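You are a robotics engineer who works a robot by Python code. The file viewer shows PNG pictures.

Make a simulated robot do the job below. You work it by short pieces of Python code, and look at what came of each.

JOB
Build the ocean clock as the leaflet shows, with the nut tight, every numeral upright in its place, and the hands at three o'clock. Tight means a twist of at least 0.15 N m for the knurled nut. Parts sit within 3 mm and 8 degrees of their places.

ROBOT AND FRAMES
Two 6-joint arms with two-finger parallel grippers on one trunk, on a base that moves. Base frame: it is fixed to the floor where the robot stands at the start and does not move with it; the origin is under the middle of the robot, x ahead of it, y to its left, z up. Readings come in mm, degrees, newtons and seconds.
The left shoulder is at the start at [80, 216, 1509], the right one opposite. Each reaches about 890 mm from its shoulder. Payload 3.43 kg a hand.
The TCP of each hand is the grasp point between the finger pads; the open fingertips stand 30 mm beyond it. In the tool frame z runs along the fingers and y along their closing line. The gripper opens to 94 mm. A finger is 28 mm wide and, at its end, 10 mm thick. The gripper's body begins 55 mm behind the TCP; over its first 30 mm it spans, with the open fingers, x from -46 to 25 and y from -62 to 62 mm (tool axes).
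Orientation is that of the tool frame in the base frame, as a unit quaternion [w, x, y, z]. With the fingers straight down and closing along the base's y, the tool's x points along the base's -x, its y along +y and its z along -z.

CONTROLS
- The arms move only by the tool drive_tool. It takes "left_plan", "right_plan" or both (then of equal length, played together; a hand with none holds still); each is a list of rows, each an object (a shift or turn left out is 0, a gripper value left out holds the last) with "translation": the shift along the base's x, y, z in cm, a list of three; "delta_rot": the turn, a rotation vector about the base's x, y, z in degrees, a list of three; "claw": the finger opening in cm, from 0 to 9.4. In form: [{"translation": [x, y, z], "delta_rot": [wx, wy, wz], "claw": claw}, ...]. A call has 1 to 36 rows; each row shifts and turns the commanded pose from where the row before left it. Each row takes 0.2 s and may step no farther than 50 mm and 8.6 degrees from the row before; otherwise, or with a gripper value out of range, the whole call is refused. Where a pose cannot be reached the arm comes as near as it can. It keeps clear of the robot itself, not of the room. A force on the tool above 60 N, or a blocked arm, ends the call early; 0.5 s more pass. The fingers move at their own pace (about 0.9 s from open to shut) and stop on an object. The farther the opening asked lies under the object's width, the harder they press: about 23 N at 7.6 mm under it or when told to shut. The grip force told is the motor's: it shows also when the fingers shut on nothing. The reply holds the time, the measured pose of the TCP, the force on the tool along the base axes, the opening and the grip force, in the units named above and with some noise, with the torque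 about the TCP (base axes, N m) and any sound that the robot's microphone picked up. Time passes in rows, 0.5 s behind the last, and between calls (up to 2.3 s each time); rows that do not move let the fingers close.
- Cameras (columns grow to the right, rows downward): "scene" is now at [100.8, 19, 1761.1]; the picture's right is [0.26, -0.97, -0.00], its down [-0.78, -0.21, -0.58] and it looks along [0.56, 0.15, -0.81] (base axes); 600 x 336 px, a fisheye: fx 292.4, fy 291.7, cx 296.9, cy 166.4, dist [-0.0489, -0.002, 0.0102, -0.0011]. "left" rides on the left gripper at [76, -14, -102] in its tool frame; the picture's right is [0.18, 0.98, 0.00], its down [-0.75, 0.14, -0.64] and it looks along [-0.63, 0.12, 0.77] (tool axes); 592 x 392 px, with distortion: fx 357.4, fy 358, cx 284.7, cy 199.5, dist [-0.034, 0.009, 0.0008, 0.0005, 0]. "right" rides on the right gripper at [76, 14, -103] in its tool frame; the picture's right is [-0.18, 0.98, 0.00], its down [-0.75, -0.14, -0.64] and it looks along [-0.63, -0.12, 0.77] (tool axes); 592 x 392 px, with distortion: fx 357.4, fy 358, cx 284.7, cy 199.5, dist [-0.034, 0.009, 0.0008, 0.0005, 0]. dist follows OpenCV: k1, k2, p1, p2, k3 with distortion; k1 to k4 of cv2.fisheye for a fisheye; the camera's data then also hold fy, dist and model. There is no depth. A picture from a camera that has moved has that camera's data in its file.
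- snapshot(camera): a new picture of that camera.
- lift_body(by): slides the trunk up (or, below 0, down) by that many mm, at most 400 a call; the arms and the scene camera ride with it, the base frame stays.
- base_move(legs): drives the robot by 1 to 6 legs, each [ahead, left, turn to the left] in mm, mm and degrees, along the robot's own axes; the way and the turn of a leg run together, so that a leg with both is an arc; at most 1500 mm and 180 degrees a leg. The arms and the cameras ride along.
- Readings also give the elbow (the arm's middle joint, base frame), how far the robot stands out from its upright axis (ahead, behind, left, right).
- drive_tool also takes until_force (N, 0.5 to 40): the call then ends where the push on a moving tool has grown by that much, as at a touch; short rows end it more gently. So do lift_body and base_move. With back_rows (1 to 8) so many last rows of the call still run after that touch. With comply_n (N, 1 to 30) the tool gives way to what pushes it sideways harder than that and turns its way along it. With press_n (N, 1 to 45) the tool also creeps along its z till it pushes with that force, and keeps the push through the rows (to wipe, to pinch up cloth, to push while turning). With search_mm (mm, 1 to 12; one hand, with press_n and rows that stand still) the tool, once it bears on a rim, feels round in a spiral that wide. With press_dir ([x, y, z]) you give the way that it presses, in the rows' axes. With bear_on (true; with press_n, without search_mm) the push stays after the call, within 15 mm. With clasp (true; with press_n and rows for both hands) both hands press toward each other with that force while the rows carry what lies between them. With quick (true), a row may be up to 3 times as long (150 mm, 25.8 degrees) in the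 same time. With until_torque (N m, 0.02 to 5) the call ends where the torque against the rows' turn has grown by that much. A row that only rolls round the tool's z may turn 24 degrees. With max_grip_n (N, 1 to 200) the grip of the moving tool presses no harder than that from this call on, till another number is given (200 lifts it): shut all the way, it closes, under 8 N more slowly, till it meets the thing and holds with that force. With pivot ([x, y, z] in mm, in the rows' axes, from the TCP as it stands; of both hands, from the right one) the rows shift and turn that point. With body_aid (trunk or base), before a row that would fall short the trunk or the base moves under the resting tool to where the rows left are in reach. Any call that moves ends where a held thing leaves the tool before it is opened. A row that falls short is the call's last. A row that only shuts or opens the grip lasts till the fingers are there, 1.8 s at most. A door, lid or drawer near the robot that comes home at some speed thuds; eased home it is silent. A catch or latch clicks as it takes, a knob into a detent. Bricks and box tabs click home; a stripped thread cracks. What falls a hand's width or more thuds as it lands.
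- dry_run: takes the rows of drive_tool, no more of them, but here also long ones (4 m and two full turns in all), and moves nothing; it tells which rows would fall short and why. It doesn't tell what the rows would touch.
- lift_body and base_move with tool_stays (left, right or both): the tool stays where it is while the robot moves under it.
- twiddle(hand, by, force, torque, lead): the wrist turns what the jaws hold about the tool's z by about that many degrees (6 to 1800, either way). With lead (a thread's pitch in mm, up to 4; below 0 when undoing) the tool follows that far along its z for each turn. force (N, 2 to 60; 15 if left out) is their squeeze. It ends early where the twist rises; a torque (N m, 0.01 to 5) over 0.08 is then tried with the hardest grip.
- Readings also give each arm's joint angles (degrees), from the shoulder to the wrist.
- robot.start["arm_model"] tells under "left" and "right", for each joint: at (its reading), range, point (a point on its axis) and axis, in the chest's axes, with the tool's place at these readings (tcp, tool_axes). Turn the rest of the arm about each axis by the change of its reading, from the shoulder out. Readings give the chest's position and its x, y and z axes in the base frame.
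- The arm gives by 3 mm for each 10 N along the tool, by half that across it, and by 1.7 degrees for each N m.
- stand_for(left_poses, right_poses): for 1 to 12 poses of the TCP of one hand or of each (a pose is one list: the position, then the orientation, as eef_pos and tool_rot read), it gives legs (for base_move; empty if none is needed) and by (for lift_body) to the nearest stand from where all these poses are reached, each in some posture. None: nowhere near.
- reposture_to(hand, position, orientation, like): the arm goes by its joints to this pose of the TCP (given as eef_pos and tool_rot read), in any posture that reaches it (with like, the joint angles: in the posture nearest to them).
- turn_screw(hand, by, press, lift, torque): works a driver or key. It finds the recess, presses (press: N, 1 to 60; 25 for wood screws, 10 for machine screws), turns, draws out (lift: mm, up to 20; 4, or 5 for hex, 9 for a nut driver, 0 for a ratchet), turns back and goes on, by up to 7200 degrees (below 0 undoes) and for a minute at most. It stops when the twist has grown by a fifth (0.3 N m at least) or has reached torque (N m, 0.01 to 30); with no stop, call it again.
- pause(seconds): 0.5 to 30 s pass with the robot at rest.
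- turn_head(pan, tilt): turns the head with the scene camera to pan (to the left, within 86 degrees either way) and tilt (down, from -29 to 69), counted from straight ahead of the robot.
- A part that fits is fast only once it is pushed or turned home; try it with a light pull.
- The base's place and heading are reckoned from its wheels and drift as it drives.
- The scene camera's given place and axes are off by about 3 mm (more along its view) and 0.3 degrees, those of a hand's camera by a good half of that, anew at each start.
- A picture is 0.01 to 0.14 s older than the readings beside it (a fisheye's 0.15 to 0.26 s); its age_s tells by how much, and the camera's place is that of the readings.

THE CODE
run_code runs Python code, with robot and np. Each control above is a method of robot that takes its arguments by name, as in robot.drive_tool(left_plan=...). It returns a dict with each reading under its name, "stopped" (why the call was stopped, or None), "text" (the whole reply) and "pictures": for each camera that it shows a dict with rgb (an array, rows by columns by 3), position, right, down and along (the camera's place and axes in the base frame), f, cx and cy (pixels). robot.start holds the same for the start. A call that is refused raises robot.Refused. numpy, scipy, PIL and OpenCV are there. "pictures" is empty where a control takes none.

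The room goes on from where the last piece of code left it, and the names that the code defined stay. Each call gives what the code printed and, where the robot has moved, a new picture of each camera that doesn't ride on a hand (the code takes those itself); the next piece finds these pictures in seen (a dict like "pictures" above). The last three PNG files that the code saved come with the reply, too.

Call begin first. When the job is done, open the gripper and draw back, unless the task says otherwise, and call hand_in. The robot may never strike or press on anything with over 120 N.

Request:
begin()

```text
The code runs in /workdir/runs/start0.
time: 0.0
left_eef_pos: [428.8, 338.7, 999.3]
left_tool_rot: [0.0, 0.0, 1.0, 0.0]
left_force: [-1.0, 1.1, 0.2]
left_moment: [-0.01, 0.04, 0.01]
left_gripper_width: 94.0
left_finger_force: 0.2
left_joint angles: [19.3, 2.8, 0.0, 104.0, 0.0, -106.8, -19.3]
left_elbow: [131.6, 234.1, 1149.1]
right_eef_pos: [544.9, -435.3, 1080.8]
right_tool_rot: [0.001, 0.0, 1.0, 0.001]
right_force: [-0.6, 0.4, -0.4]
right_moment: [-0.01, -0.02, 0.04]
right_gripper_width: 94.0
right_finger_force: 0.1
right_joint angles: [25.3, 28.2, 0.0, 82.9, 0.0, -111.0, -25.2]
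right_elbow: [266.9, -305.1, 1206.4]
trunk travel left (down, up): [-840.0, 0.0]
robot x, y, heading: [1.5, 0.5, -0.2]
stands out: [596.0, 332.0, 400.0, 497.0]
chest position: [0.9, 0.3, 1508.9]
chest axes: [[1.0, 0.0, -0.0002], [0.0, 1.0, 0.0], [0.0002, 0.0, 1.0]]
head pan, tilt: [15.2, 54.2]
at 0 s; pictures: scene
```

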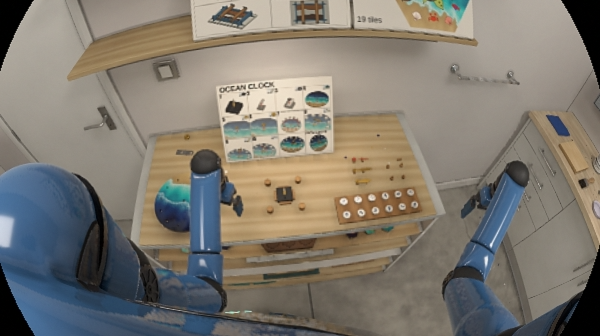

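```python
import numpy as np, cv2
from PIL import Image
print(robot.start.keys())
print(robot.start['arm_model'])
def save(p,name,s=2):
    im=Image.fromarray(p['rgb'])
    im=im.resize((im.width*s,im.height*s),Image.LANCZOS); im.save(name)
for c in ['scene','left','right']:
    r=robot.snapshot(camera=c)
    p=r['pictures'][c]
    print({k:v for k,v in p.items() if k!='rgb'})
    save(p,c+'.png',3 if c=='scene' else 2)
print(r['text'])
```

```text
dict_keys(['stopped', 'text', 'time', 'left_eef_pos', 'left_tool_rot', 'left_force', 'left_moment', 'left_gripper_width', 'left_finger_force', 'left_joint angles', 'left_elbow', 'right_eef_pos', 'right_tool_rot', 'right_force', 'right_moment', 'right_gripper_width', 'right_finger_force', 'right_joint angles', 'right_elbow', 'trunk travel left (down, up)', 'robot x, y, heading', 'stands out', 'chest position', 'chest axes', 'head pan, tilt', 'pictures', 'arm_model'])
{'left': {'at': [19.34, 2.84, 0.0, 103.98, 0.02, -106.81, -19.3], 'range': [[-107.0, 107.0], [-66.0, 124.0], [0.0, 0.0], [2.0, 147.0], [-164.0, 164.0], [-115.0, 115.0], [-172.0, 172.0]], 'point': [[79.7, 215.7, 102.1], [79.7, 215.7, 0.2], [84.8, 217.5, -108.4], [131.6, 233.9, -359.9], [233.5, 269.6, -365.9], [428.5, 338.1, -303.4], [428.5, 338.0, -373.4]], 'axis': [[-0.0002, 0.0, 1.0], [0.3312, -0.9436, 0.0001], [0.0, 0.0, 0.0], [0.3312, -0.9436, 0.0001], [-0.9031, -0.317, -0.2896], [0.3311, -0.9436, 0.0005], [-0.0006, 0.0003, 1.0]], 'slides': [False, False, False, False, False, False, False], 'tcp': [428.6, 338.0, -508.4], 'tool_axes': [[-1.0, -0.0006, -0.0006], [-0.0006, 1.0, -0.0003], [0.0006, -0.0003, -1.0]]}, 'right': {'at': [25.25, 28.23, 0.0, 82.86, 0.02, -111.03, -25.25], 'range': [[-107.0, 107.0], [-66.0, 124.0], [0.0, 0.0], [2.0, 147.0], [-164.0, 164.0],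 [-115.0, 115.0], [-172.0, 172.0]], 'point': [[79.7, -215.6, 102.1], [79.7, -215.6, 0.2], [126.2, -237.5, -95.6], [264.3, -302.7, -301.5], [362.1, -348.8, -299.5], [544.3, -434.7, -221.7], [544.4, -434.7, -291.7]], 'axis': [[0.0002, 0.0, -1.0], [-0.4266, -0.9044, -0.0001], [0.0, 0.0, 0.0], [-0.4266, -0.9044, -0.0001], [0.8437, -0.398, 0.3601], [-0.4265, -0.9045, -0.0005], [0.0014, -0.0002, -1.0]], 'slides': [False, False, False, False, False, False, False], 'tcp': [544.6, -434.8, -426.7], 'tool_axes': [[-1.0, 0.0, -0.0014], [0.0, 1.0, -0.0002], [0.0014, -0.0002, -1.0]]}}
{'position': array([ 100.8,   19. , 1761.1]), 'right': array([ 2.616e-01, -9.652e-01, -1.000e-04]), 'down': array([-0.7833, -0.2122, -0.5842]), 'along': array([ 0.5639,  0.1529, -0.8116]), 'f': 292.4, 'cx': 296.9, 'cy': 166.4, 'fy': 291.7, 'dist': array([-0.0489, -0.002 ,  0.0102, -0.0011]), 'model': 'fisheye', 'age_s': 0.214}
{'position': array([ 353. ,  324.4, 1102.1]), 'right': array([-0.1856,  0.9826, -0.0017]), 'down': array([0.7532, 0.1434, 0.642 ]), 'along': array([ 0.6311,  0.1179, -0.7667]), 'f': 357.4, 'cx': 284.7, 'cy': 199.5, 'fy': 358.0, 'dist': array([-0.034 ,  0.009 ,  0.0008,  0.0005,  0.    ]), 'model': 'radial', 'age_s': 0.045}
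{'position': array([ 468.5, -421.9, 1184.3]), 'right': array([ 1.841e-01,  9.829e-01, -4.000e-04]), 'down': array([ 0.7531, -0.1408,  0.6427]), 'along': array([ 0.6316, -0.1186, -0.7661]), 'f': 357.4, 'cx': 284.7, 'cy': 199.5, 'fy': 358.0, 'dist': array([-0.034 ,  0.009 ,  0.0008,  0.0005,  0.    ]), 'model': 'radial', 'age_s': 0.025}
taken
at 0 s; pictures: scene.png, left.png, right.png
```

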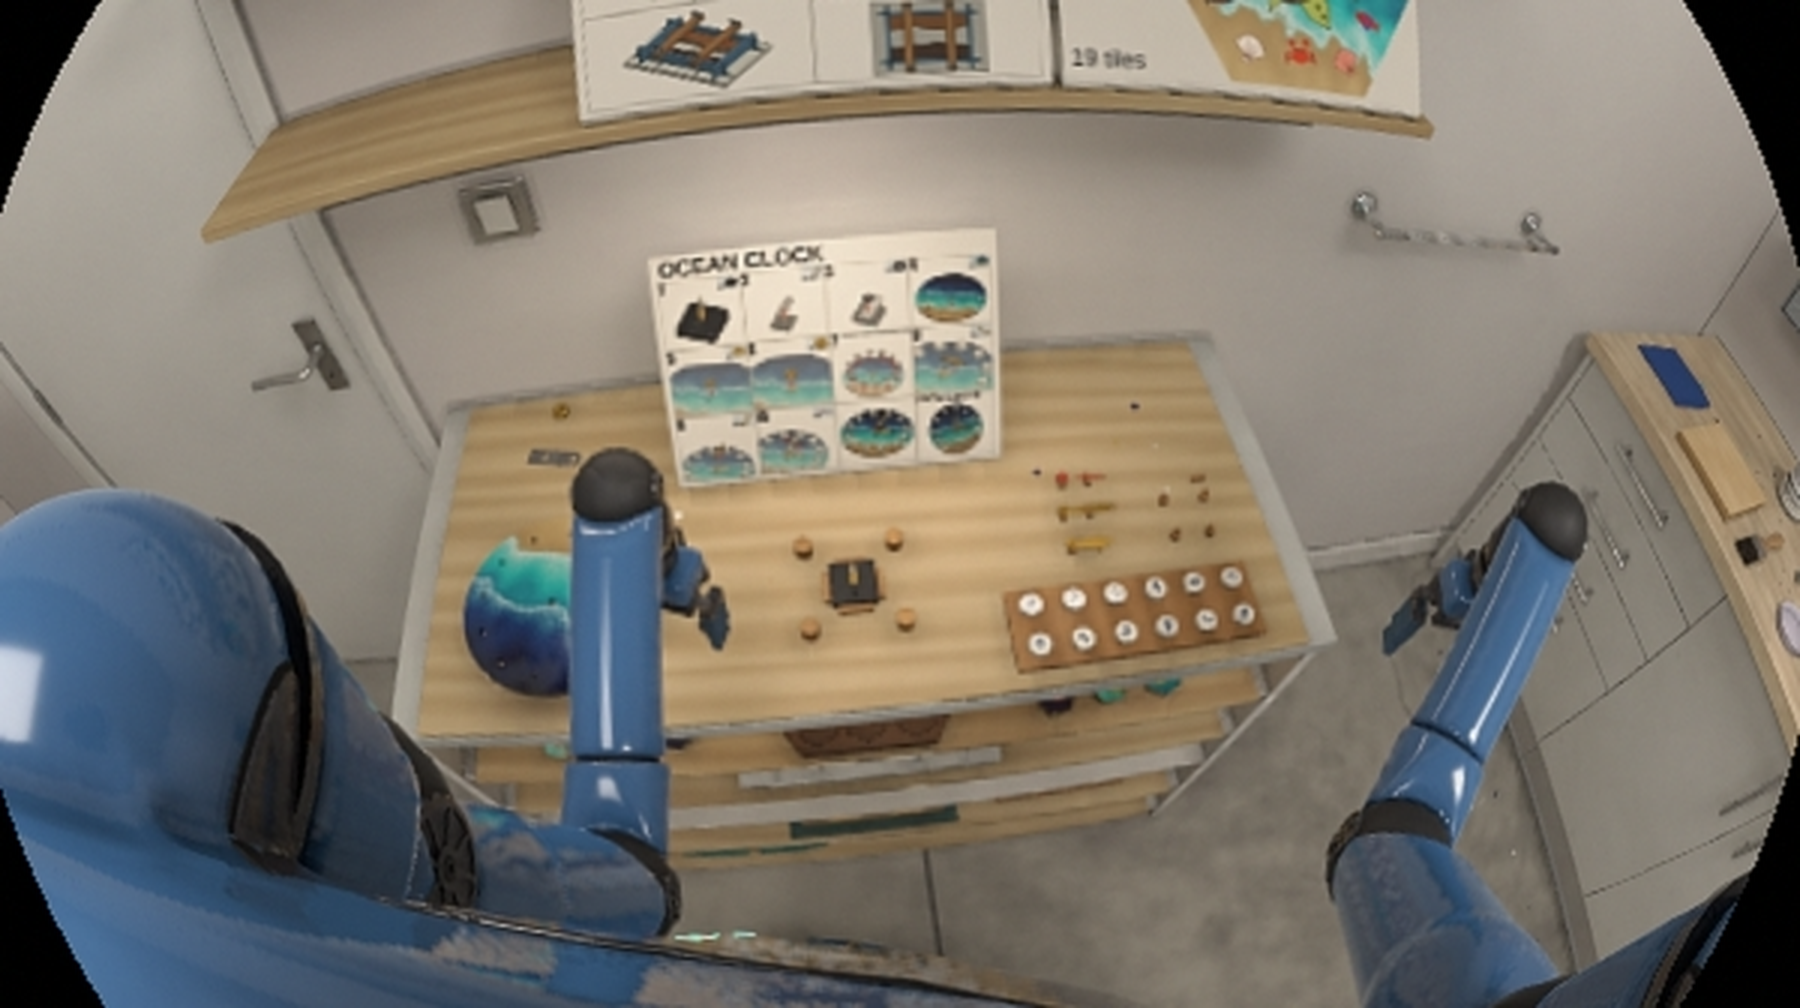

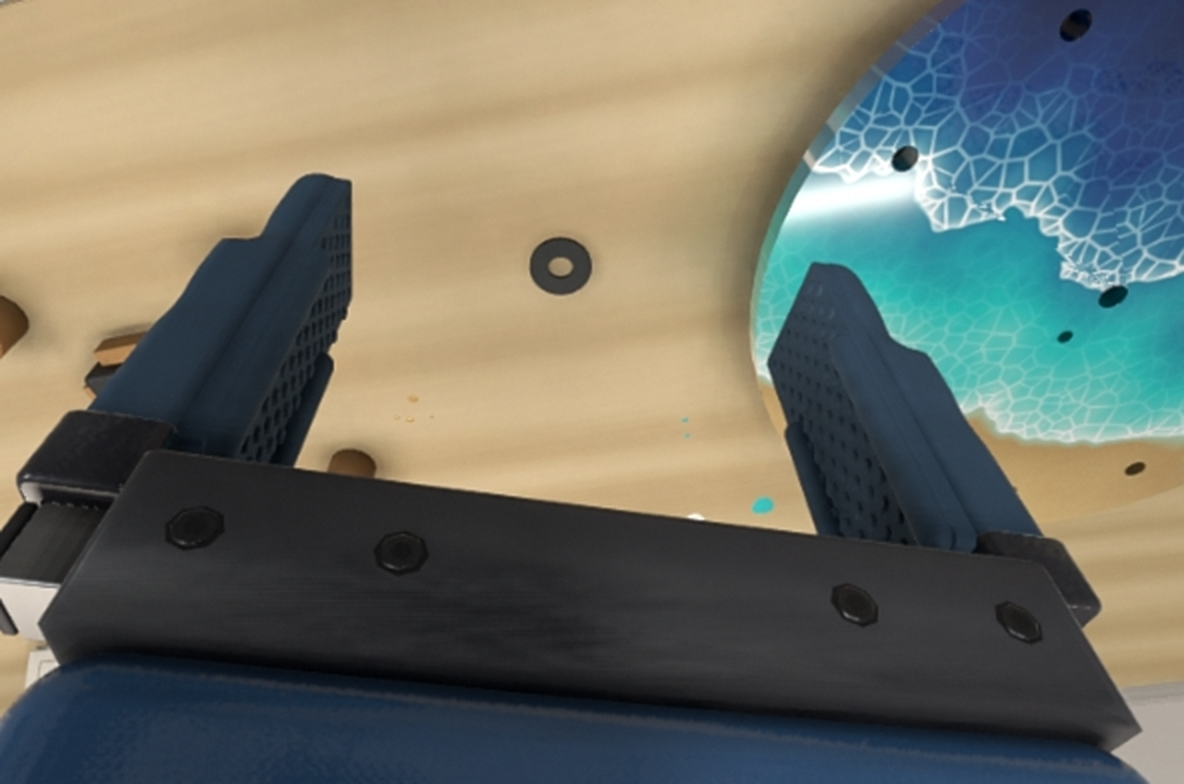

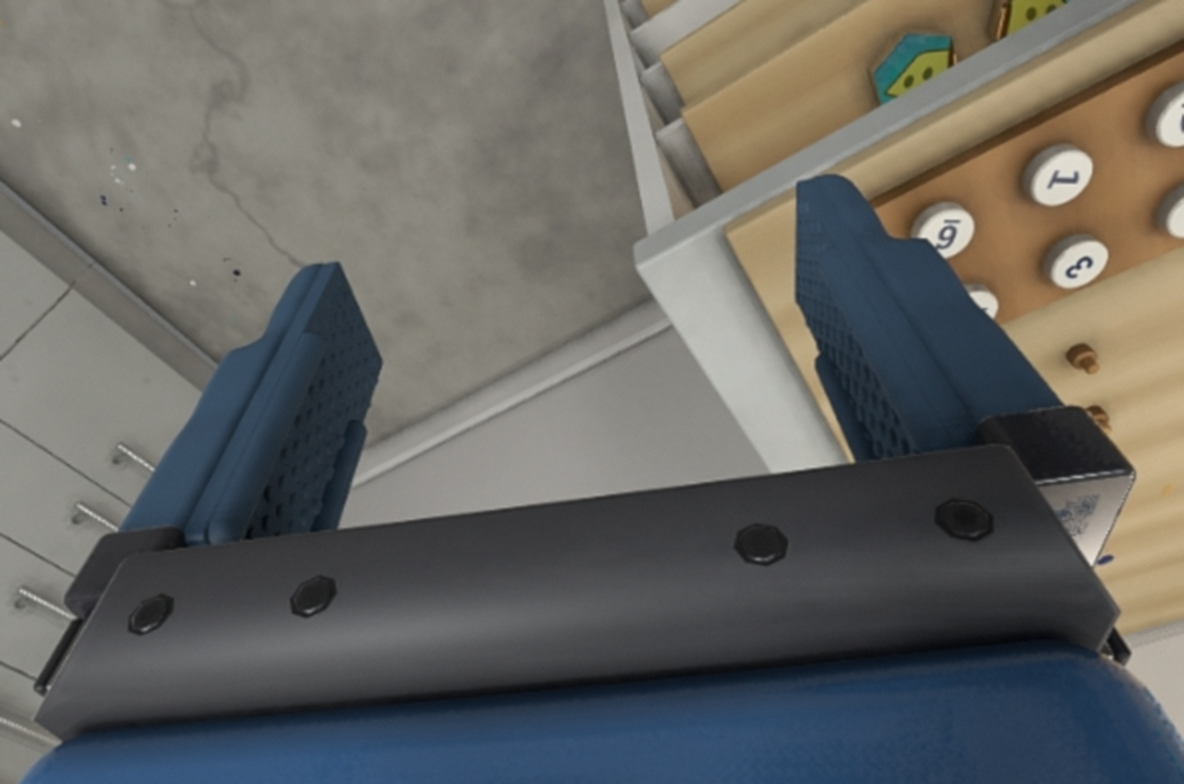

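```python
import time
from scipy.spatial.transform import Rotation as Rot
from PIL import ImageDraw
def Kof(p): return np.array([[p['f'],0,p['cx']],[0,p.get('fy',p['f']),p['cy']],[0,0,1.]])
def Rcam(p): return np.array([p['right'],p['down'],p['along']]).T
def rays(p,uv):
    uv=np.array(uv,float).reshape(-1,1,2)
    if p['model']=='fisheye':
        n=cv2.fisheye.undistortPoints(uv,Kof(p),np.array(p['dist'],float)).reshape(-1,2)
    else:
        n=cv2.undistortPoints(uv,Kof(p),np.array(p['dist'],float)).reshape(-1,2)
    d=np.c_[n,np.ones(len(n))]@Rcam(p).T
    return d/np.linalg.norm(d,axis=1)[:,None]
def onz(p,uv,z):
    d=rays(p,uv); o=np.array(p['position'])
    out=o+d*((z-o[2])/d[:,2])[:,None]
    return out[0] if len(out)==1 else out
def proj(p,P):
    P=np.array(P,float).reshape(-1,3)
    c=(P-p['position'])@Rcam(p)
    x=c[:,0]/c[:,2]; y=c[:,1]/c[:,2]; d=p['dist']
    if p['model']=='fisheye':
        r=np.hypot(c[:,0],c[:,1]); th=np.arctan2(r,c[:,2])
        td=th*(1+d[0]*th**2+d[1]*th**4+d[2]*th**6+d[3]*th**8)
        xd=td*c[:,0]/np.maximum(r,1e-9); yd=td*c[:,1]/np.maximum(r,1e-9)
    else:
        r2=x*x+y*y; k=1+d[0]*r2+d[1]*r2**2+d[4]*r2**3
        xd=x*k+2*d[2]*x*y+d[3]*(r2+2*x*x); yd=y*k+d[2]*(r2+2*y*y)+2*d[3]*x*y
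    o=np.c_[p['f']*xd+p['cx'],p['fy']*yd+p['cy']]
    o[c[:,2]<1]=-1e4
    return o
def tri(obs):
    A=np.zeros((3,3));b=np.zeros(3);L=[]
    for p,uv in obs:
        d=rays(p,uv)[0]; M=np.eye(3)-np.outer(d,d); A+=M; b+=M@p['position']; L.append((M,p['position']))
    X=np.linalg.solve(A,b)
    return X,[round(float(np.linalg.norm(M@(X-o))),2) for M,o in L]
def snap(c): return robot.snapshot(camera=c)['pictures'][c]
def ortho(p,cx,cy,z,w,h,s=4,name=None,grid=10):
    # top view: up = +x, left = +y
    W=int(w*s);H=int(h*s)
    jj,ii=np.meshgrid(np.arange(W),np.arange(H))
    X=cx-(ii-H/2)/s; Y=cy-(jj-W/2)/s
    uv=proj(p,np.c_[X.ravel(),Y.ravel(),np.full(X.size,z)]).astype(np.float32)
    im=cv2.remap(p['rgb'],uv[:,0].reshape(H,W),uv[:,1].reshape(H,W),cv2.INTER_CUBIC)
    if name:
        I=Image.fromarray(im); D=ImageDraw.Draw(I)
        if grid:
            for x in np.arange(np.ceil((cx-h/2)/grid)*grid,cx+h/2,grid):
                i=H/2-(x-cx)*s; D.line([(0,i),(8,i)],fill=(255,0,0)); D.text((10,i-5),'%d'%x,fill=(255,0,0))
            for y in np.arange(np.ceil((cy-w/2)/grid)*grid,cy+w/2,grid):
                j=W/2-(y-cy)*s; D.line([(j,0),(j,8)],fill=(255,0,0)); D.text((j-8,10),'%d'%y,fill=(255,0,0))
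            for x in np.arange(np.ceil((cx-h/2)/grid)*grid,cx+h/2,grid):
                for y in np.arange(np.ceil((cy-w/2)/grid)*grid,cy+w/2,grid):
                    i=H/2-(x-cx)*s;j=W/2-(y-cy)*s; D.point([(j,i)],fill=(255,0,0))
        I.save(name)
    return im
S0=snap('scene');L0=snap('left');R0=snap('right')
print(tri([(S0,(1243/3,612/3)),(R0,(943/2,229/2))]))
print(tri([(S0,(1206/3,619/3)),(R0,(1057/2,174/2))]))
print(tri([(S0,(1334/3,638/3)),(R0,(636/2,243/2))]))
print(tri([(S0,(1208/3,531/3)),(R0,(1081/2,357/2))]))
```

```text
(array([ 661.22234322, -272.57954349,  870.94023391]), [5.36, 5.36])
(array([ 640.45727651, -224.69136757,  872.03607027]), [4.85, 4.85])
(array([ 667.1487829 , -418.56254491,  835.36109754]), [10.93, 10.93])
(array([ 736.22621543, -207.03692547,  903.91186177]), [12.67, 12.67])
at 0 s; pictures: none, as the robot has not moved
```

```python
for n,uv in dict(leafBL=(682,487),leafBR=(1000,458),mov=(853,590),dial=(550,610),trayL=(1040,643),trayR=(1243,612),hands=(1085,512),pegs=(1175,533),nut=(561,410),hanger=(552,458),tFL=(390,745),tFR=(1334,640),tBL=(450,405),tBR=(1212,335)).items():
    print(n,onz(S0,np.array(uv)/3,850).round())
print(rays(S0,[(650/3,258/3),(995/3,230/3)]))
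for uv in [(200,240),(1430,135),(820,115)]: print(rays(S0,np.array(uv)/3))
print(onz(L0,(561/2,266/2),850))
```

```text
leafBL [681. 462. 850.]
leafBR [837.  68. 850.]
mov [593. 199. 850.]
dial [458. 556. 850.]
trayL [579. -32. 850.]
trayR [ 681. -280.  850.]
hands [780. -57. 850.]
pegs [ 778. -179.  850.]
nut [763. 703. 850.]
hanger [678. 671. 850.]
tFL [212. 688. 850.]
tFR [ 668. -412.  850.]
tBL [729. 903. 850.]
tBR [1182. -221.  850.]
[[ 0.66266252  0.45881206 -0.5919205 ]
 [ 0.80171467  0.0957213  -0.58999238]]
[[ 0.38684651  0.84670659 -0.3652913 ]]
[[ 0.86073085 -0.35978844 -0.36013148]]
[[ 0.82266005  0.30449887 -0.48011548]]
[493.29888729 347.05670681 850.        ]
at 0 s; pictures: none, as the robot has not moved
```

```python
ST=dict(robot.start)
def upd(r):
    for k,v in r.items():
        if k not in('pictures',): ST[k]=v
    return r
def pos(h): return np.array(ST[h+'_eef_pos'],float)
def rot(h):
    q=ST[h+'_tool_rot']; return Rot.from_quat([q[1],q[2],q[3],q[0]])
def quat(R):
    q=R.as_quat(); return [float(q[3]),float(q[0]),float(q[1]),float(q[2])]
RD=Rot.from_quat([0,1,0,0])
def down(yaw=0,tilt=0,roll=0):
    # yaw about z; tilt: fingers lean toward the yaw heading (forward)
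    return Rot.from_euler('z',yaw,degrees=True)*Rot.from_euler('y',-tilt,degrees=True)*Rot.from_euler('x',roll,degrees=True)*RD
def rows_to(h,P,R=None,claw=None,step=35,astep=7.5,n=None,p0=None,R0=None):
    p0=pos(h) if p0 is None else p0; R0=rot(h) if R0 is None else R0
    d=np.array(P,float)-p0
    w=np.zeros(3) if R is None else (R*R0.inv()).as_rotvec(degrees=True)
    if n is None: n=int(max(1,np.ceil(np.linalg.norm(d)/step),np.ceil(np.linalg.norm(w)/astep)))
    rows=[]
    for i in range(n):
        r={'translation':(d/n/10).tolist(),'delta_rot':(w/n).tolist()}
        if claw is not None: r['claw']=claw/10
        rows.append(r)
    return rows
def drive(h,rows,**kw):
    r=robot.drive_tool(**{h+'_plan':rows},**kw); upd(r)
    if r['stopped']: print('STOPPED:',r['stopped'])
    return r
def stat(h):
    print(h,'pos',pos(h).round(1),'eul',(rot(h)*RD.inv()).as_euler('ZYX',degrees=True).round(1),'F',ST[h+'_force'],'M',ST[h+'_moment'],'w',ST[h+'_gripper_width'],'gf',ST[h+'_finger_force'],'j',ST[h+'_joint angles'],'t',ST['time'])
def go(h,P,R=None,claw=None,step=35,astep=7.5,fix=0,**kw):
    rows=rows_to(h,P,R,claw,step,astep)
    while rows:
        r=drive(h,rows[:36],**kw); rows=rows[36:]
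        if r['stopped']: return r
    for i in range(fix):
        e=np.linalg.norm(np.array(P)-pos(h)); a=0 if R is None else np.degrees((R*rot(h).inv()).magnitude())
        if e<0.35 and a<0.3: break
        r=drive(h,rows_to(h,P,R),**kw)
    return r
def dry(h,P,R=None):
    return robot.dry_run(**{h+'_plan':rows_to(h,P,R,step=50,astep=8.5)})['text']
r=go('left',pos('left')+[0,0,60]); print(r['text'])
r=upd(robot.base_move(legs=[[0,0,22]])); print(r['text'])
r=upd(robot.turn_head(pan=0,tilt=50)); print(r['text'])
S1=snap('scene'); save(S1,'scene.png',3)
```

```text
time: 1.1
left_eef_pos: [427.4, 340.3, 1046.8]
left_tool_rot: [0.001, 0.001, 1.0, 0.0]
left_force: [0.1, -0.2, -0.5]
left_moment: [0.0, 0.0, -0.02]
left_gripper_width: 94.0
left_finger_force: 0.0
left_joint angles: [19.5, 4.5, 0.0, 110.8, 0.0, -115.2, -19.5]
left_elbow: [141.4, 236.5, 1148.6]
left hand out of reach, approached as far as the arm can: row 2 (row 2: joint 5 at its end (1 is at the shoulder); short by 11.0 mm and 0.0 degrees)
right_eef_pos: [545.2, -435.3, 1080.5]
right_tool_rot: [0.0, 0.0, 1.0, 0.001]
right_force: [0.0, 0.3, -0.1]
right_moment: [-0.01, -0.01, -0.02]
right_gripper_width: 94.0
right_finger_force: 0.0
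right_joint angles: [25.2, 28.3, 0.0, 82.8, 0.0, -111.0, -25.2]
right_elbow: [266.9, -305.1, 1206.4]
left joints allow a turn about the tool's z of: [150.0, -190.0]
trunk travel left (down, up): [-840.0, 0.0]
robot x, y, heading: [1.5, 0.5, -0.2]
stands out: [596.0, 332.0, 401.0, 497.0]
chest position: [1.0, 0.4, 1508.9]
chest axes: [[1.0, 0.0, -0.0003], [0.0, 1.0, -0.0001], [0.0003, 0.0001, 1.0]]
head pan, tilt: [15.2, 54.2]
time: 2.8
left_eef_pos: [271.6, 472.8, 1047.4]
left_tool_rot: [0.001, -0.191, 0.982, 0.001]
left_force: [0.2, 0.1, 0.1]
left_moment: [-0.01, -0.03, 0.02]
left_gripper_width: 94.0
left_finger_force: 0.1
left_joint angles: [19.5, 4.5, 0.0, 110.8, 0.0, -115.2, -19.4]
left_elbow: [43.2, 273.0, 1149.3]
right_eef_pos: [667.4, -200.2, 1082.0]
right_tool_rot: [0.0, -0.189, 0.982, 0.0]
right_force: [0.1, 0.1, 0.3]
right_moment: [0.05, 0.02, -0.01]
right_gripper_width: 94.0
right_finger_force: 0.0
right_joint angles: [25.3, 28.2, 0.0, 82.8, 0.0, -111.0, -25.3]
right_elbow: [359.1, -183.5, 1206.7]
trunk travel left (down, up): [-840.0, 0.0]
robot x, y, heading: [1.5, -0.3, 22.0]
stands out: [596.0, 376.0, 400.0, 498.0]
chest position: [1.7, -1.9, 1507.9]
chest axes: [[0.9281, 0.3724, -0.0002], [-0.3724, 0.9281, 0.0009], [0.0005, -0.0007, 1.0]]
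head pan, tilt: [15.2, 54.2]
time: 4.0
left_eef_pos: [271.1, 474.7, 1048.5]
left_tool_rot: [0.001, -0.191, 0.982, 0.001]
left_force: [-0.7, -0.4, -0.7]
left_moment: [-0.01, 0.0, 0.0]
left_gripper_width: 94.0
left_finger_force: 0.1
left_joint angles: [19.5, 4.5, 0.0, 110.8, 0.0, -115.2, -19.5]
left_elbow: [43.2, 273.0, 1149.3]
right_eef_pos: [667.4, -201.8, 1081.5]
right_tool_rot: [0.0, -0.188, 0.982, 0.0]
right_force: [-0.4, 0.1, -0.7]
right_moment: [-0.02, 0.03, 0.03]
right_gripper_width: 94.0
right_finger_force: 0.0
right_joint angles: [25.3, 28.2, 0.0, 82.9, 0.0, -111.0, -25.3]
right_elbow: [354.8, -180.6, 1207.6]
trunk travel left (down, up): [-840.0, 0.0]
robot x, y, heading: [1.4, -0.2, 21.9]
stands out: [596.0, 376.0, 401.0, 497.0]
chest position: [1.8, 0.5, 1508.8]
chest axes: [[0.9283, 0.3719, -0.0003], [-0.3719, 0.9283, 0.0], [0.0003, 0.0001, 1.0]]
head pan, tilt: [0.0, 49.9]
at 4 s; pictures: scene, scene.png
```

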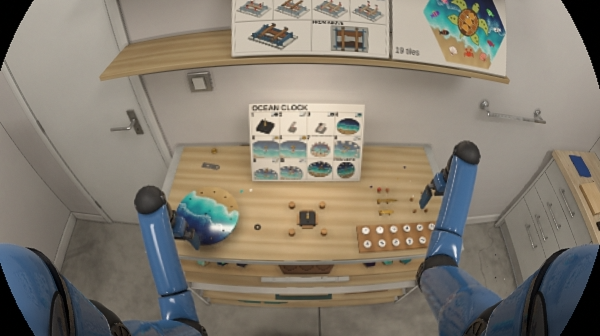

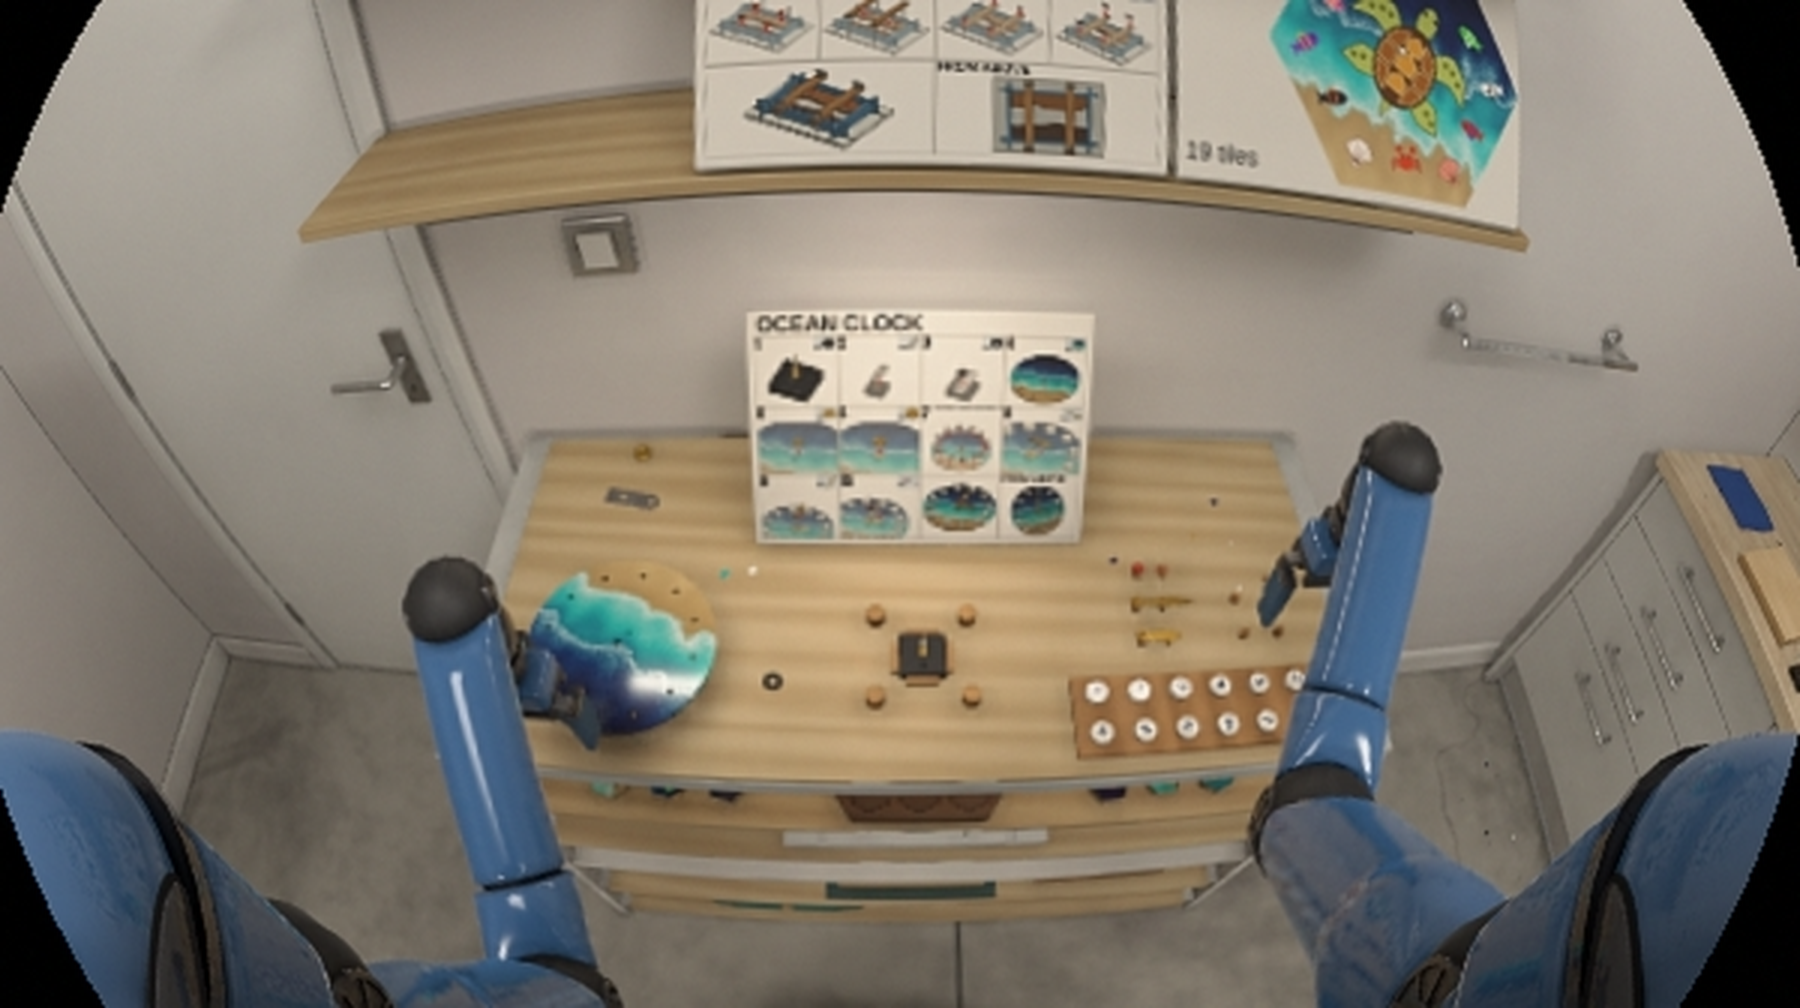

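```python
WA=22.0
RW=Rot.from_euler('z',WA,degrees=True)   # W -> base
MW=RW.as_matrix()
def b2w(v): return MW.T@np.array(v,float)
def w2b(v): return MW@np.array(v,float)
def pos(h): return b2w(ST[h+'_eef_pos'])
def frc(h): return b2w(ST[h+'_force'])
def mom(h): return b2w(ST[h+'_moment'])
def rot(h):
    q=ST[h+'_tool_rot']; return RW.inv()*Rot.from_quat([q[1],q[2],q[3],q[0]])
def picW(p):
    p=dict(p)
    for k in('position','right','down','along'): p[k]=b2w(p[k])
    return p
def snap(c):
    r=robot.snapshot(camera=c); return picW(r['pictures'][c])
def rowsB(rows):
    out=[]
    for r in rows:
        r=dict(r)
        for k in('translation','delta_rot'):
            if k in r: r[k]=w2b(r[k]).tolist()
        out.append(r)
    return out
def drive(h,rows,**kw):
    for k in('pivot','press_dir'):
        if k in kw: kw[k]=w2b(kw[k]).tolist()
    r=robot.drive_tool(**{h+'_plan':rowsB(rows)},**kw); upd(r)
    if r['stopped']: print('STOPPED:',r['stopped'])
    for l in r['text'].split('\n'):
        if any(s in l for s in('out of reach','sound','heard','click','thud','left the')): print('  !',l)
    return r
def dry(h,P,R=None):
    return robot.dry_run(**{h+'_plan':rowsB(rows_to(h,P,R,step=50,astep=8.5))})['text']
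def stat(h):
    print(h,'pos',pos(h).round(1),'eul',(rot(h)*RD.inv()).as_euler('ZYX',degrees=True).round(1),'F',frc(h).round(1),'M',mom(h).round(2),'w',ST[h+'_gripper_width'],'gf',ST[h+'_finger_force'],'j',ST[h+'_joint angles'],'t',ST['time'])
def save(p,name,s=2,flip=False,crop=None):
    a=p['rgb']
    if crop: a=a[crop[1]:crop[3],crop[0]:crop[2]]
    if flip: a=a[::-1,::-1]
    im=Image.fromarray(np.ascontiguousarray(a))
    im=im.resize((int(im.width*s),int(im.height*s)),Image.LANCZOS); im.save(name)
S1=snap('scene'); S0=picW(S0); L0=picW(L0); R0=picW(R0)
for n,uv in dict(leafBL=(757,543),leafBR=(1080,543),mov=(922,655),dial=(620,645),hands=(1160,602),nut=(643,453),hanger=(632,497),rub=(772,681),tF=(900,783),tB=(700,437)).items():
    print(n,onz(S1,np.array(uv)/3,850).round())
print(tri([(S1,(772/3,681/3)),(L0,(561/2,266/2))]))
stat('right')
print(dry('right',[560,-120,1120],down(0,40)))
```

```text
leafBL [803. 175. 850.]
leafBR [ 802. -255.  850.]
mov [634. -39. 850.]
dial [641. 337. 850.]
hands [ 704. -350.  850.]
nut [969. 364. 850.]
hanger [884. 364. 850.]
rub [597. 139. 850.]
tF [467. -11. 850.]
tB [1001.  281.  850.]
(array([588.22750651, 137.84640978, 857.10753241]), [4.16, 4.16])
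right pos [ 543.2 -437.1 1081.5] eul [-0.3  0.   0. ] F [-0.3  0.2 -0.7] M [-0.01  0.04  0.03] w 94.0 gf 0.0 j [25.3, 28.2, 0.0, 82.9, 0.0, -111.0, -25.3] t 4.0
every row is in reach
at 4 s; pictures: scene
```

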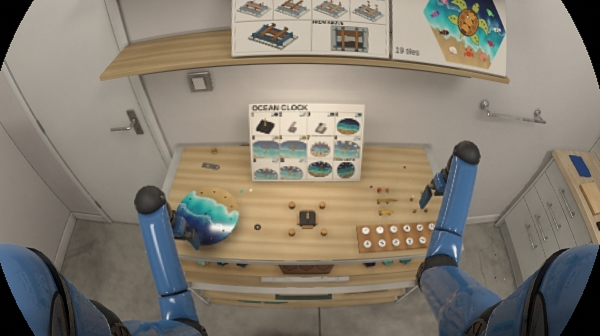

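```python
go('right',[560,-60,1100],down(0,42)); stat('right')
A1=snap('right'); save(A1,'a.png',3,flip=True); print(A1['position'])
```

```text
right pos [ 559.3  -59.6 1099.6] eul [  0.2 -42.2   0.1] F [0.  0.1 0.2] M [0.02 0.   0.  ] w 94.0 gf 0.0 j [-24.7, 5.6, 0.0, 109.3, -16.7, -76.0, 22.8] t 6.7
[ 433.94387886  -45.792685   1124.9       ]
at 7 s; pictures: scene, a.png
```

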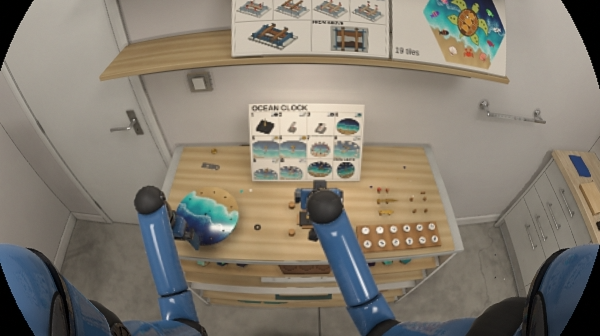

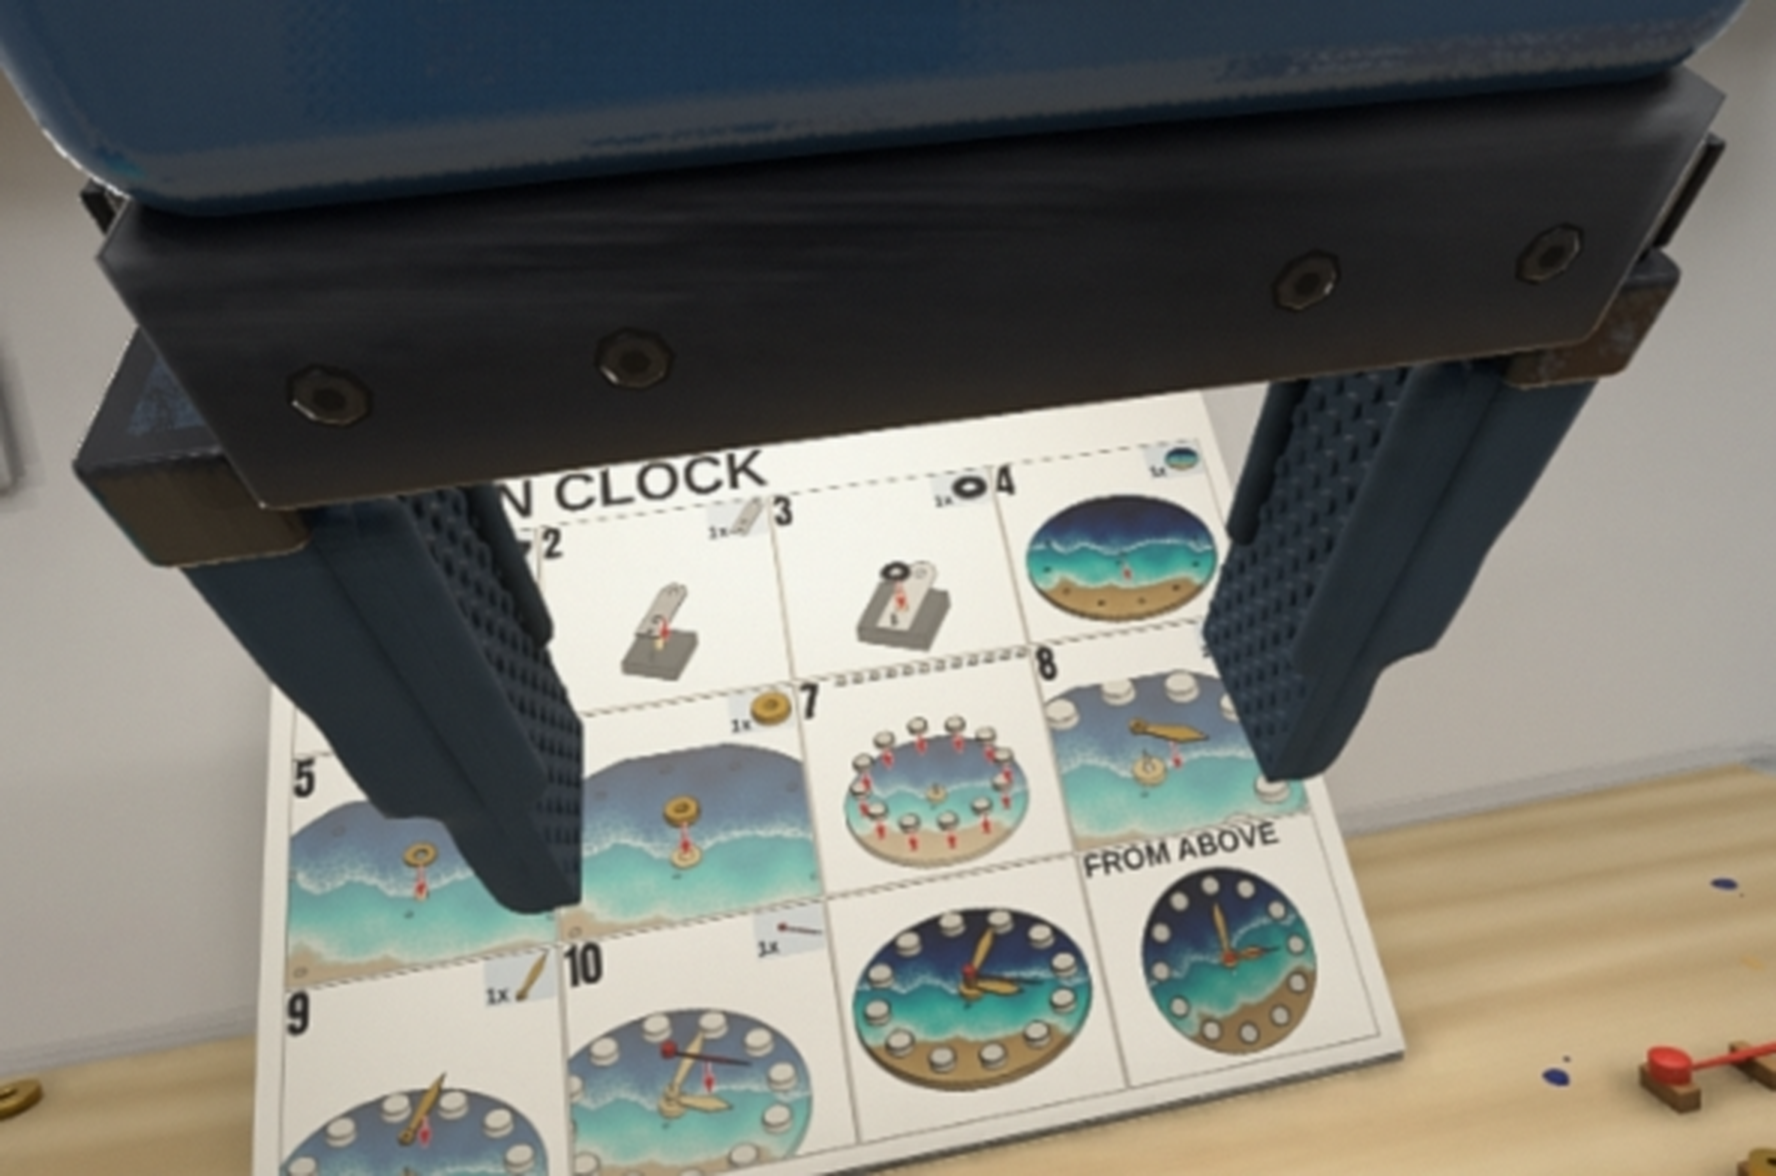

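```python
def uf(x,y,s=3): return (591-(x+0.5)/s+0.5,391-(y+0.5)/s+0.5)
def us(x,y,s=3): return ((x+0.5)/s-0.5,(y+0.5)/s-0.5)
print(tri([(A1,uf(1403,1052)),(S1,us(1080,543))]))
print(tri([(A1,uf(1197,393)),(S1,us(1094,316))]))
print(tri([(A1,uf(1228,958)),(S1,us(1037,509))]))
print(tri([(A1,uf(1120,557)),(S1,us(1044,378))]))
print(tri([(A1,uf(1668,1060)),(S1,us(1137,569))]))
print(tri([(A1,uf(1557,1077)),(S1,us(1113,560))]))
print(tri([(A1,uf(1723,884)),(S1,us(1213,502))]))
```

```text
(array([ 795.65955874, -253.55537809,  856.86121041]), [3.22, 3.22])
(array([ 946.46559406, -253.00996654, 1119.57972363]), [2.8, 2.8])
(array([ 823.81748236, -194.55268373,  894.38113438]), [4.08, 4.08])
(array([ 906.78994058, -192.94398574, 1050.31073242]), [2.82, 2.82])
(array([ 736.79266992, -317.94018721,  876.29697069]), [3.6, 3.6])
(array([ 763.71674414, -294.40063344,  858.55039621]), [4.75, 4.75])
(array([ 861.36004693, -460.91840574,  859.72666568]), [4.83, 4.83])
at 7 s; pictures: none, as the robot has not moved
```

```python
CAMT={'right':np.array([76,14,-103.]),'left':np.array([76,-14,-102.])}
LO=np.array([796,0,857.]);LU=np.array([0.497,0,0.867]);LN=np.array([-0.867,0,0.497])
def rect(p,y,u,w,h,s):
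    W=int(w*s);H=int(h*s)
    jj,ii=np.meshgrid(np.arange(W),np.arange(H))
    P=LO+np.outer((u-(ii-H/2)/s).ravel(),LU)+np.outer((y-(jj-W/2)/s).ravel(),[0,1,0])
    uv=proj(p,P).astype(np.float32)
    return cv2.remap(p['rgb'],uv[:,0].reshape(H,W),uv[:,1].reshape(H,W),cv2.INTER_CUBIC)
def leafview(h,y,u,d=215):
    R=down(0,32); C=LO+u*LU+[0,y,0]+d*LN
    P=C-R.apply(CAMT[h]); P[1]=y+(8 if h=='right' else -8)
    go(h,P,R); p=snap(h); return p
LV={}
ims=[]
for u in (225,):
    for y in (-192,-90,12,114):
        p=leafview('right',y,u); LV[(y,u)]=p
        ims.append(rect(p,y,u,120,100,6))
stat('right')
Image.fromarray(np.vstack([np.hstack([ims[3],ims[2]]),np.hstack([ims[1],ims[0]])])).save('a.png')
```

```text
! right hand out of reach, approached as far as the arm can: row 9 (row 9: the arm is stretched; short by 8.0 mm and 0.0 degrees)
  ! right hand out of reach, approached as far as the arm can: row 1 (row 1: the arm is stretched; short by 19.0 mm and 0.0 degrees)
  ! right hand out of reach, approached as far as the arm can: row 1 (row 1: the arm is stretched; short by 20.0 mm and 0.0 degrees)
  ! right hand out of reach, approached as far as the arm can: row 1 (row 1: the arm is stretched; short by 12.0 mm and 0.0 degrees)
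right pos [ 831.5 -134.6 1114.4] eul [  0.1 -32.2  -0.4] F [-0.6  0.2 -0.4] M [ 0.    0.   -0.01] w 94.0 gf 0.0 j [-7.6, 66.3, 0.0, 10.6, -6.1, -45.2, 10.6] t 11.3
at 11 s; pictures: scene, a.png
```

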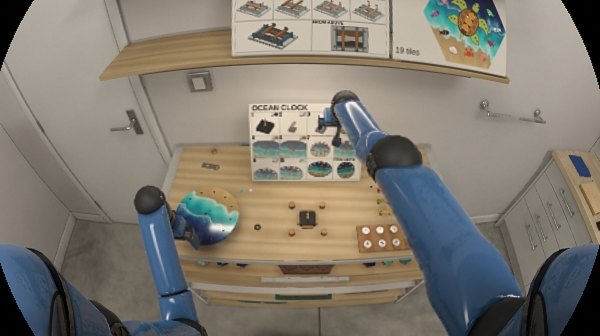

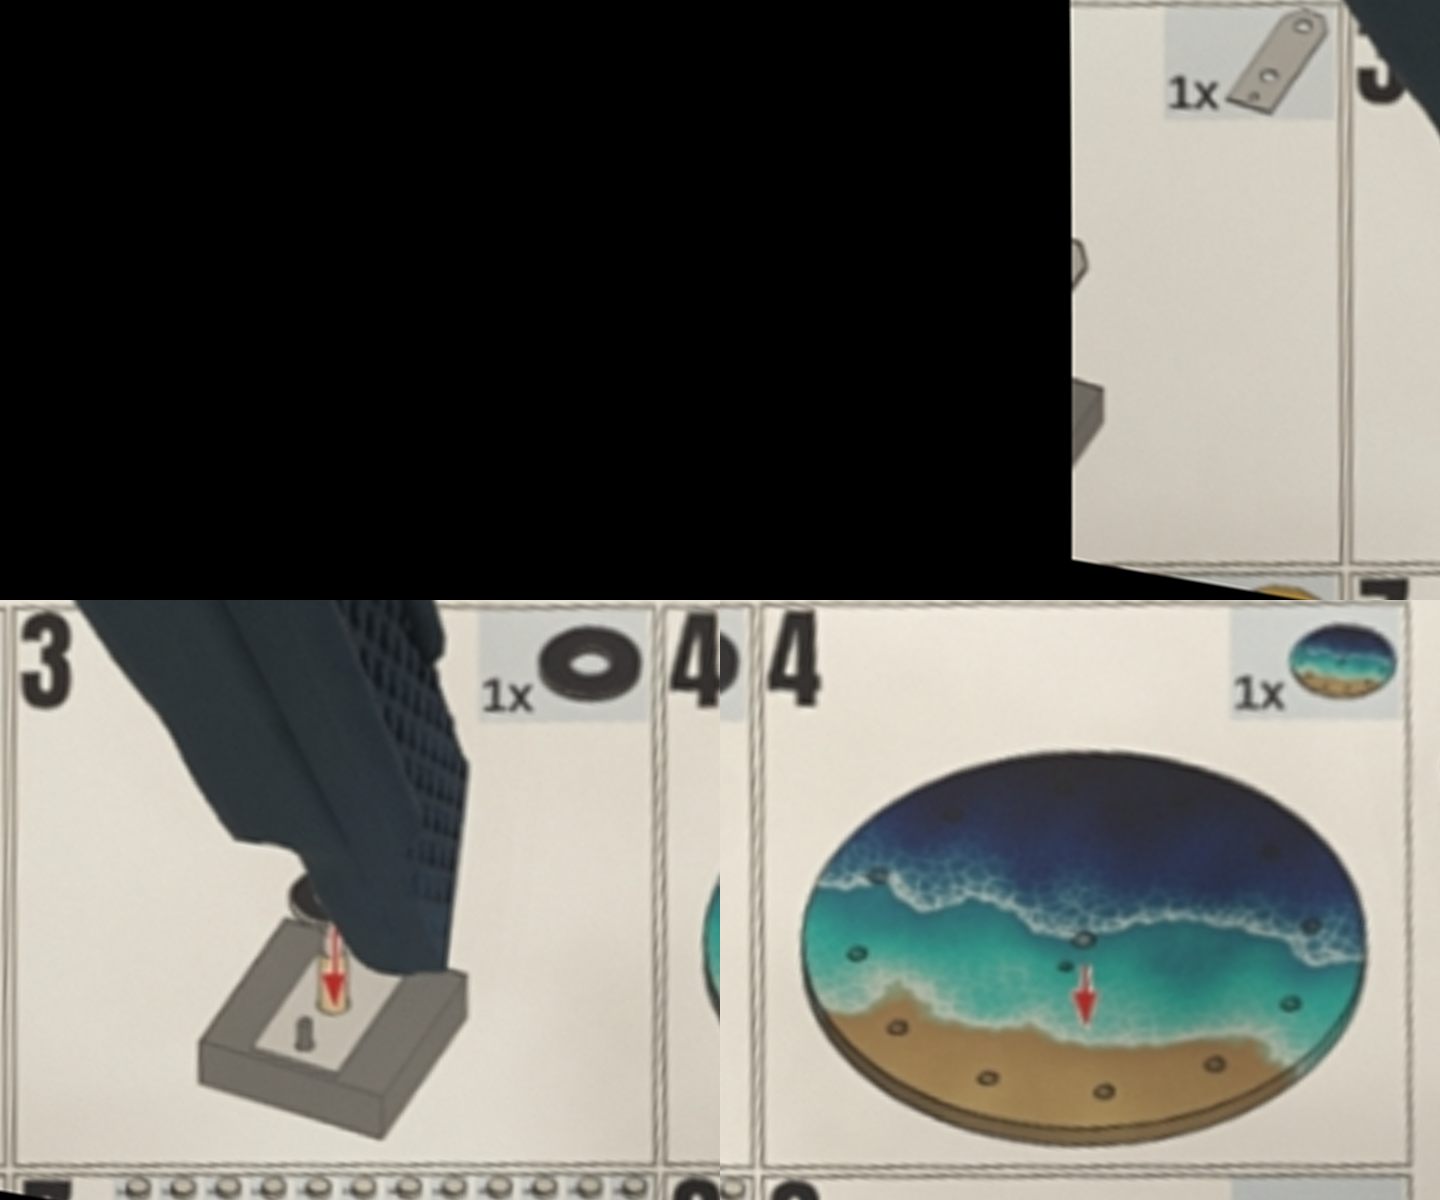

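```python
go('right',[660,-135,1060],down(0,32))
go('left',[520,380,1050],down(0,20))
r=upd(robot.lift_body(by=-130,tool_stays='both')); print(r['stopped']); stat('left'); stat('right')
S2=snap('scene'); save(S2,'scene.png',3)
print(tri([(S1,us(305,238)),(S2,us(305,238))]))
```

```text
None
left pos [ 518.8  377.9 1048.1] eul [ -0.2 -20.   -0.1] F [0.  0.1 0.3] M [-0.02  0.01  0.02] w 94.0 gf 0.0 j [24.1, 18.3, 0.0, 115.7, 9.1, -115.4, -18.9] t 17.4
right pos [ 659.8 -132.2 1061.2] eul [  0.1 -32.1   0. ] F [-0.8  0.7 -0.1] M [ 0.01  0.03 -0.02] w 94.0 gf 0.1 j [-10.1, 27.8, 0.0, 98.7, -5.2, -94.6, 8.0] t 17.4
(array([-463940.71292843, -421642.93824984,  258015.40056144]), [40.0, 40.0])
at 17 s; pictures: scene, scene.png
```

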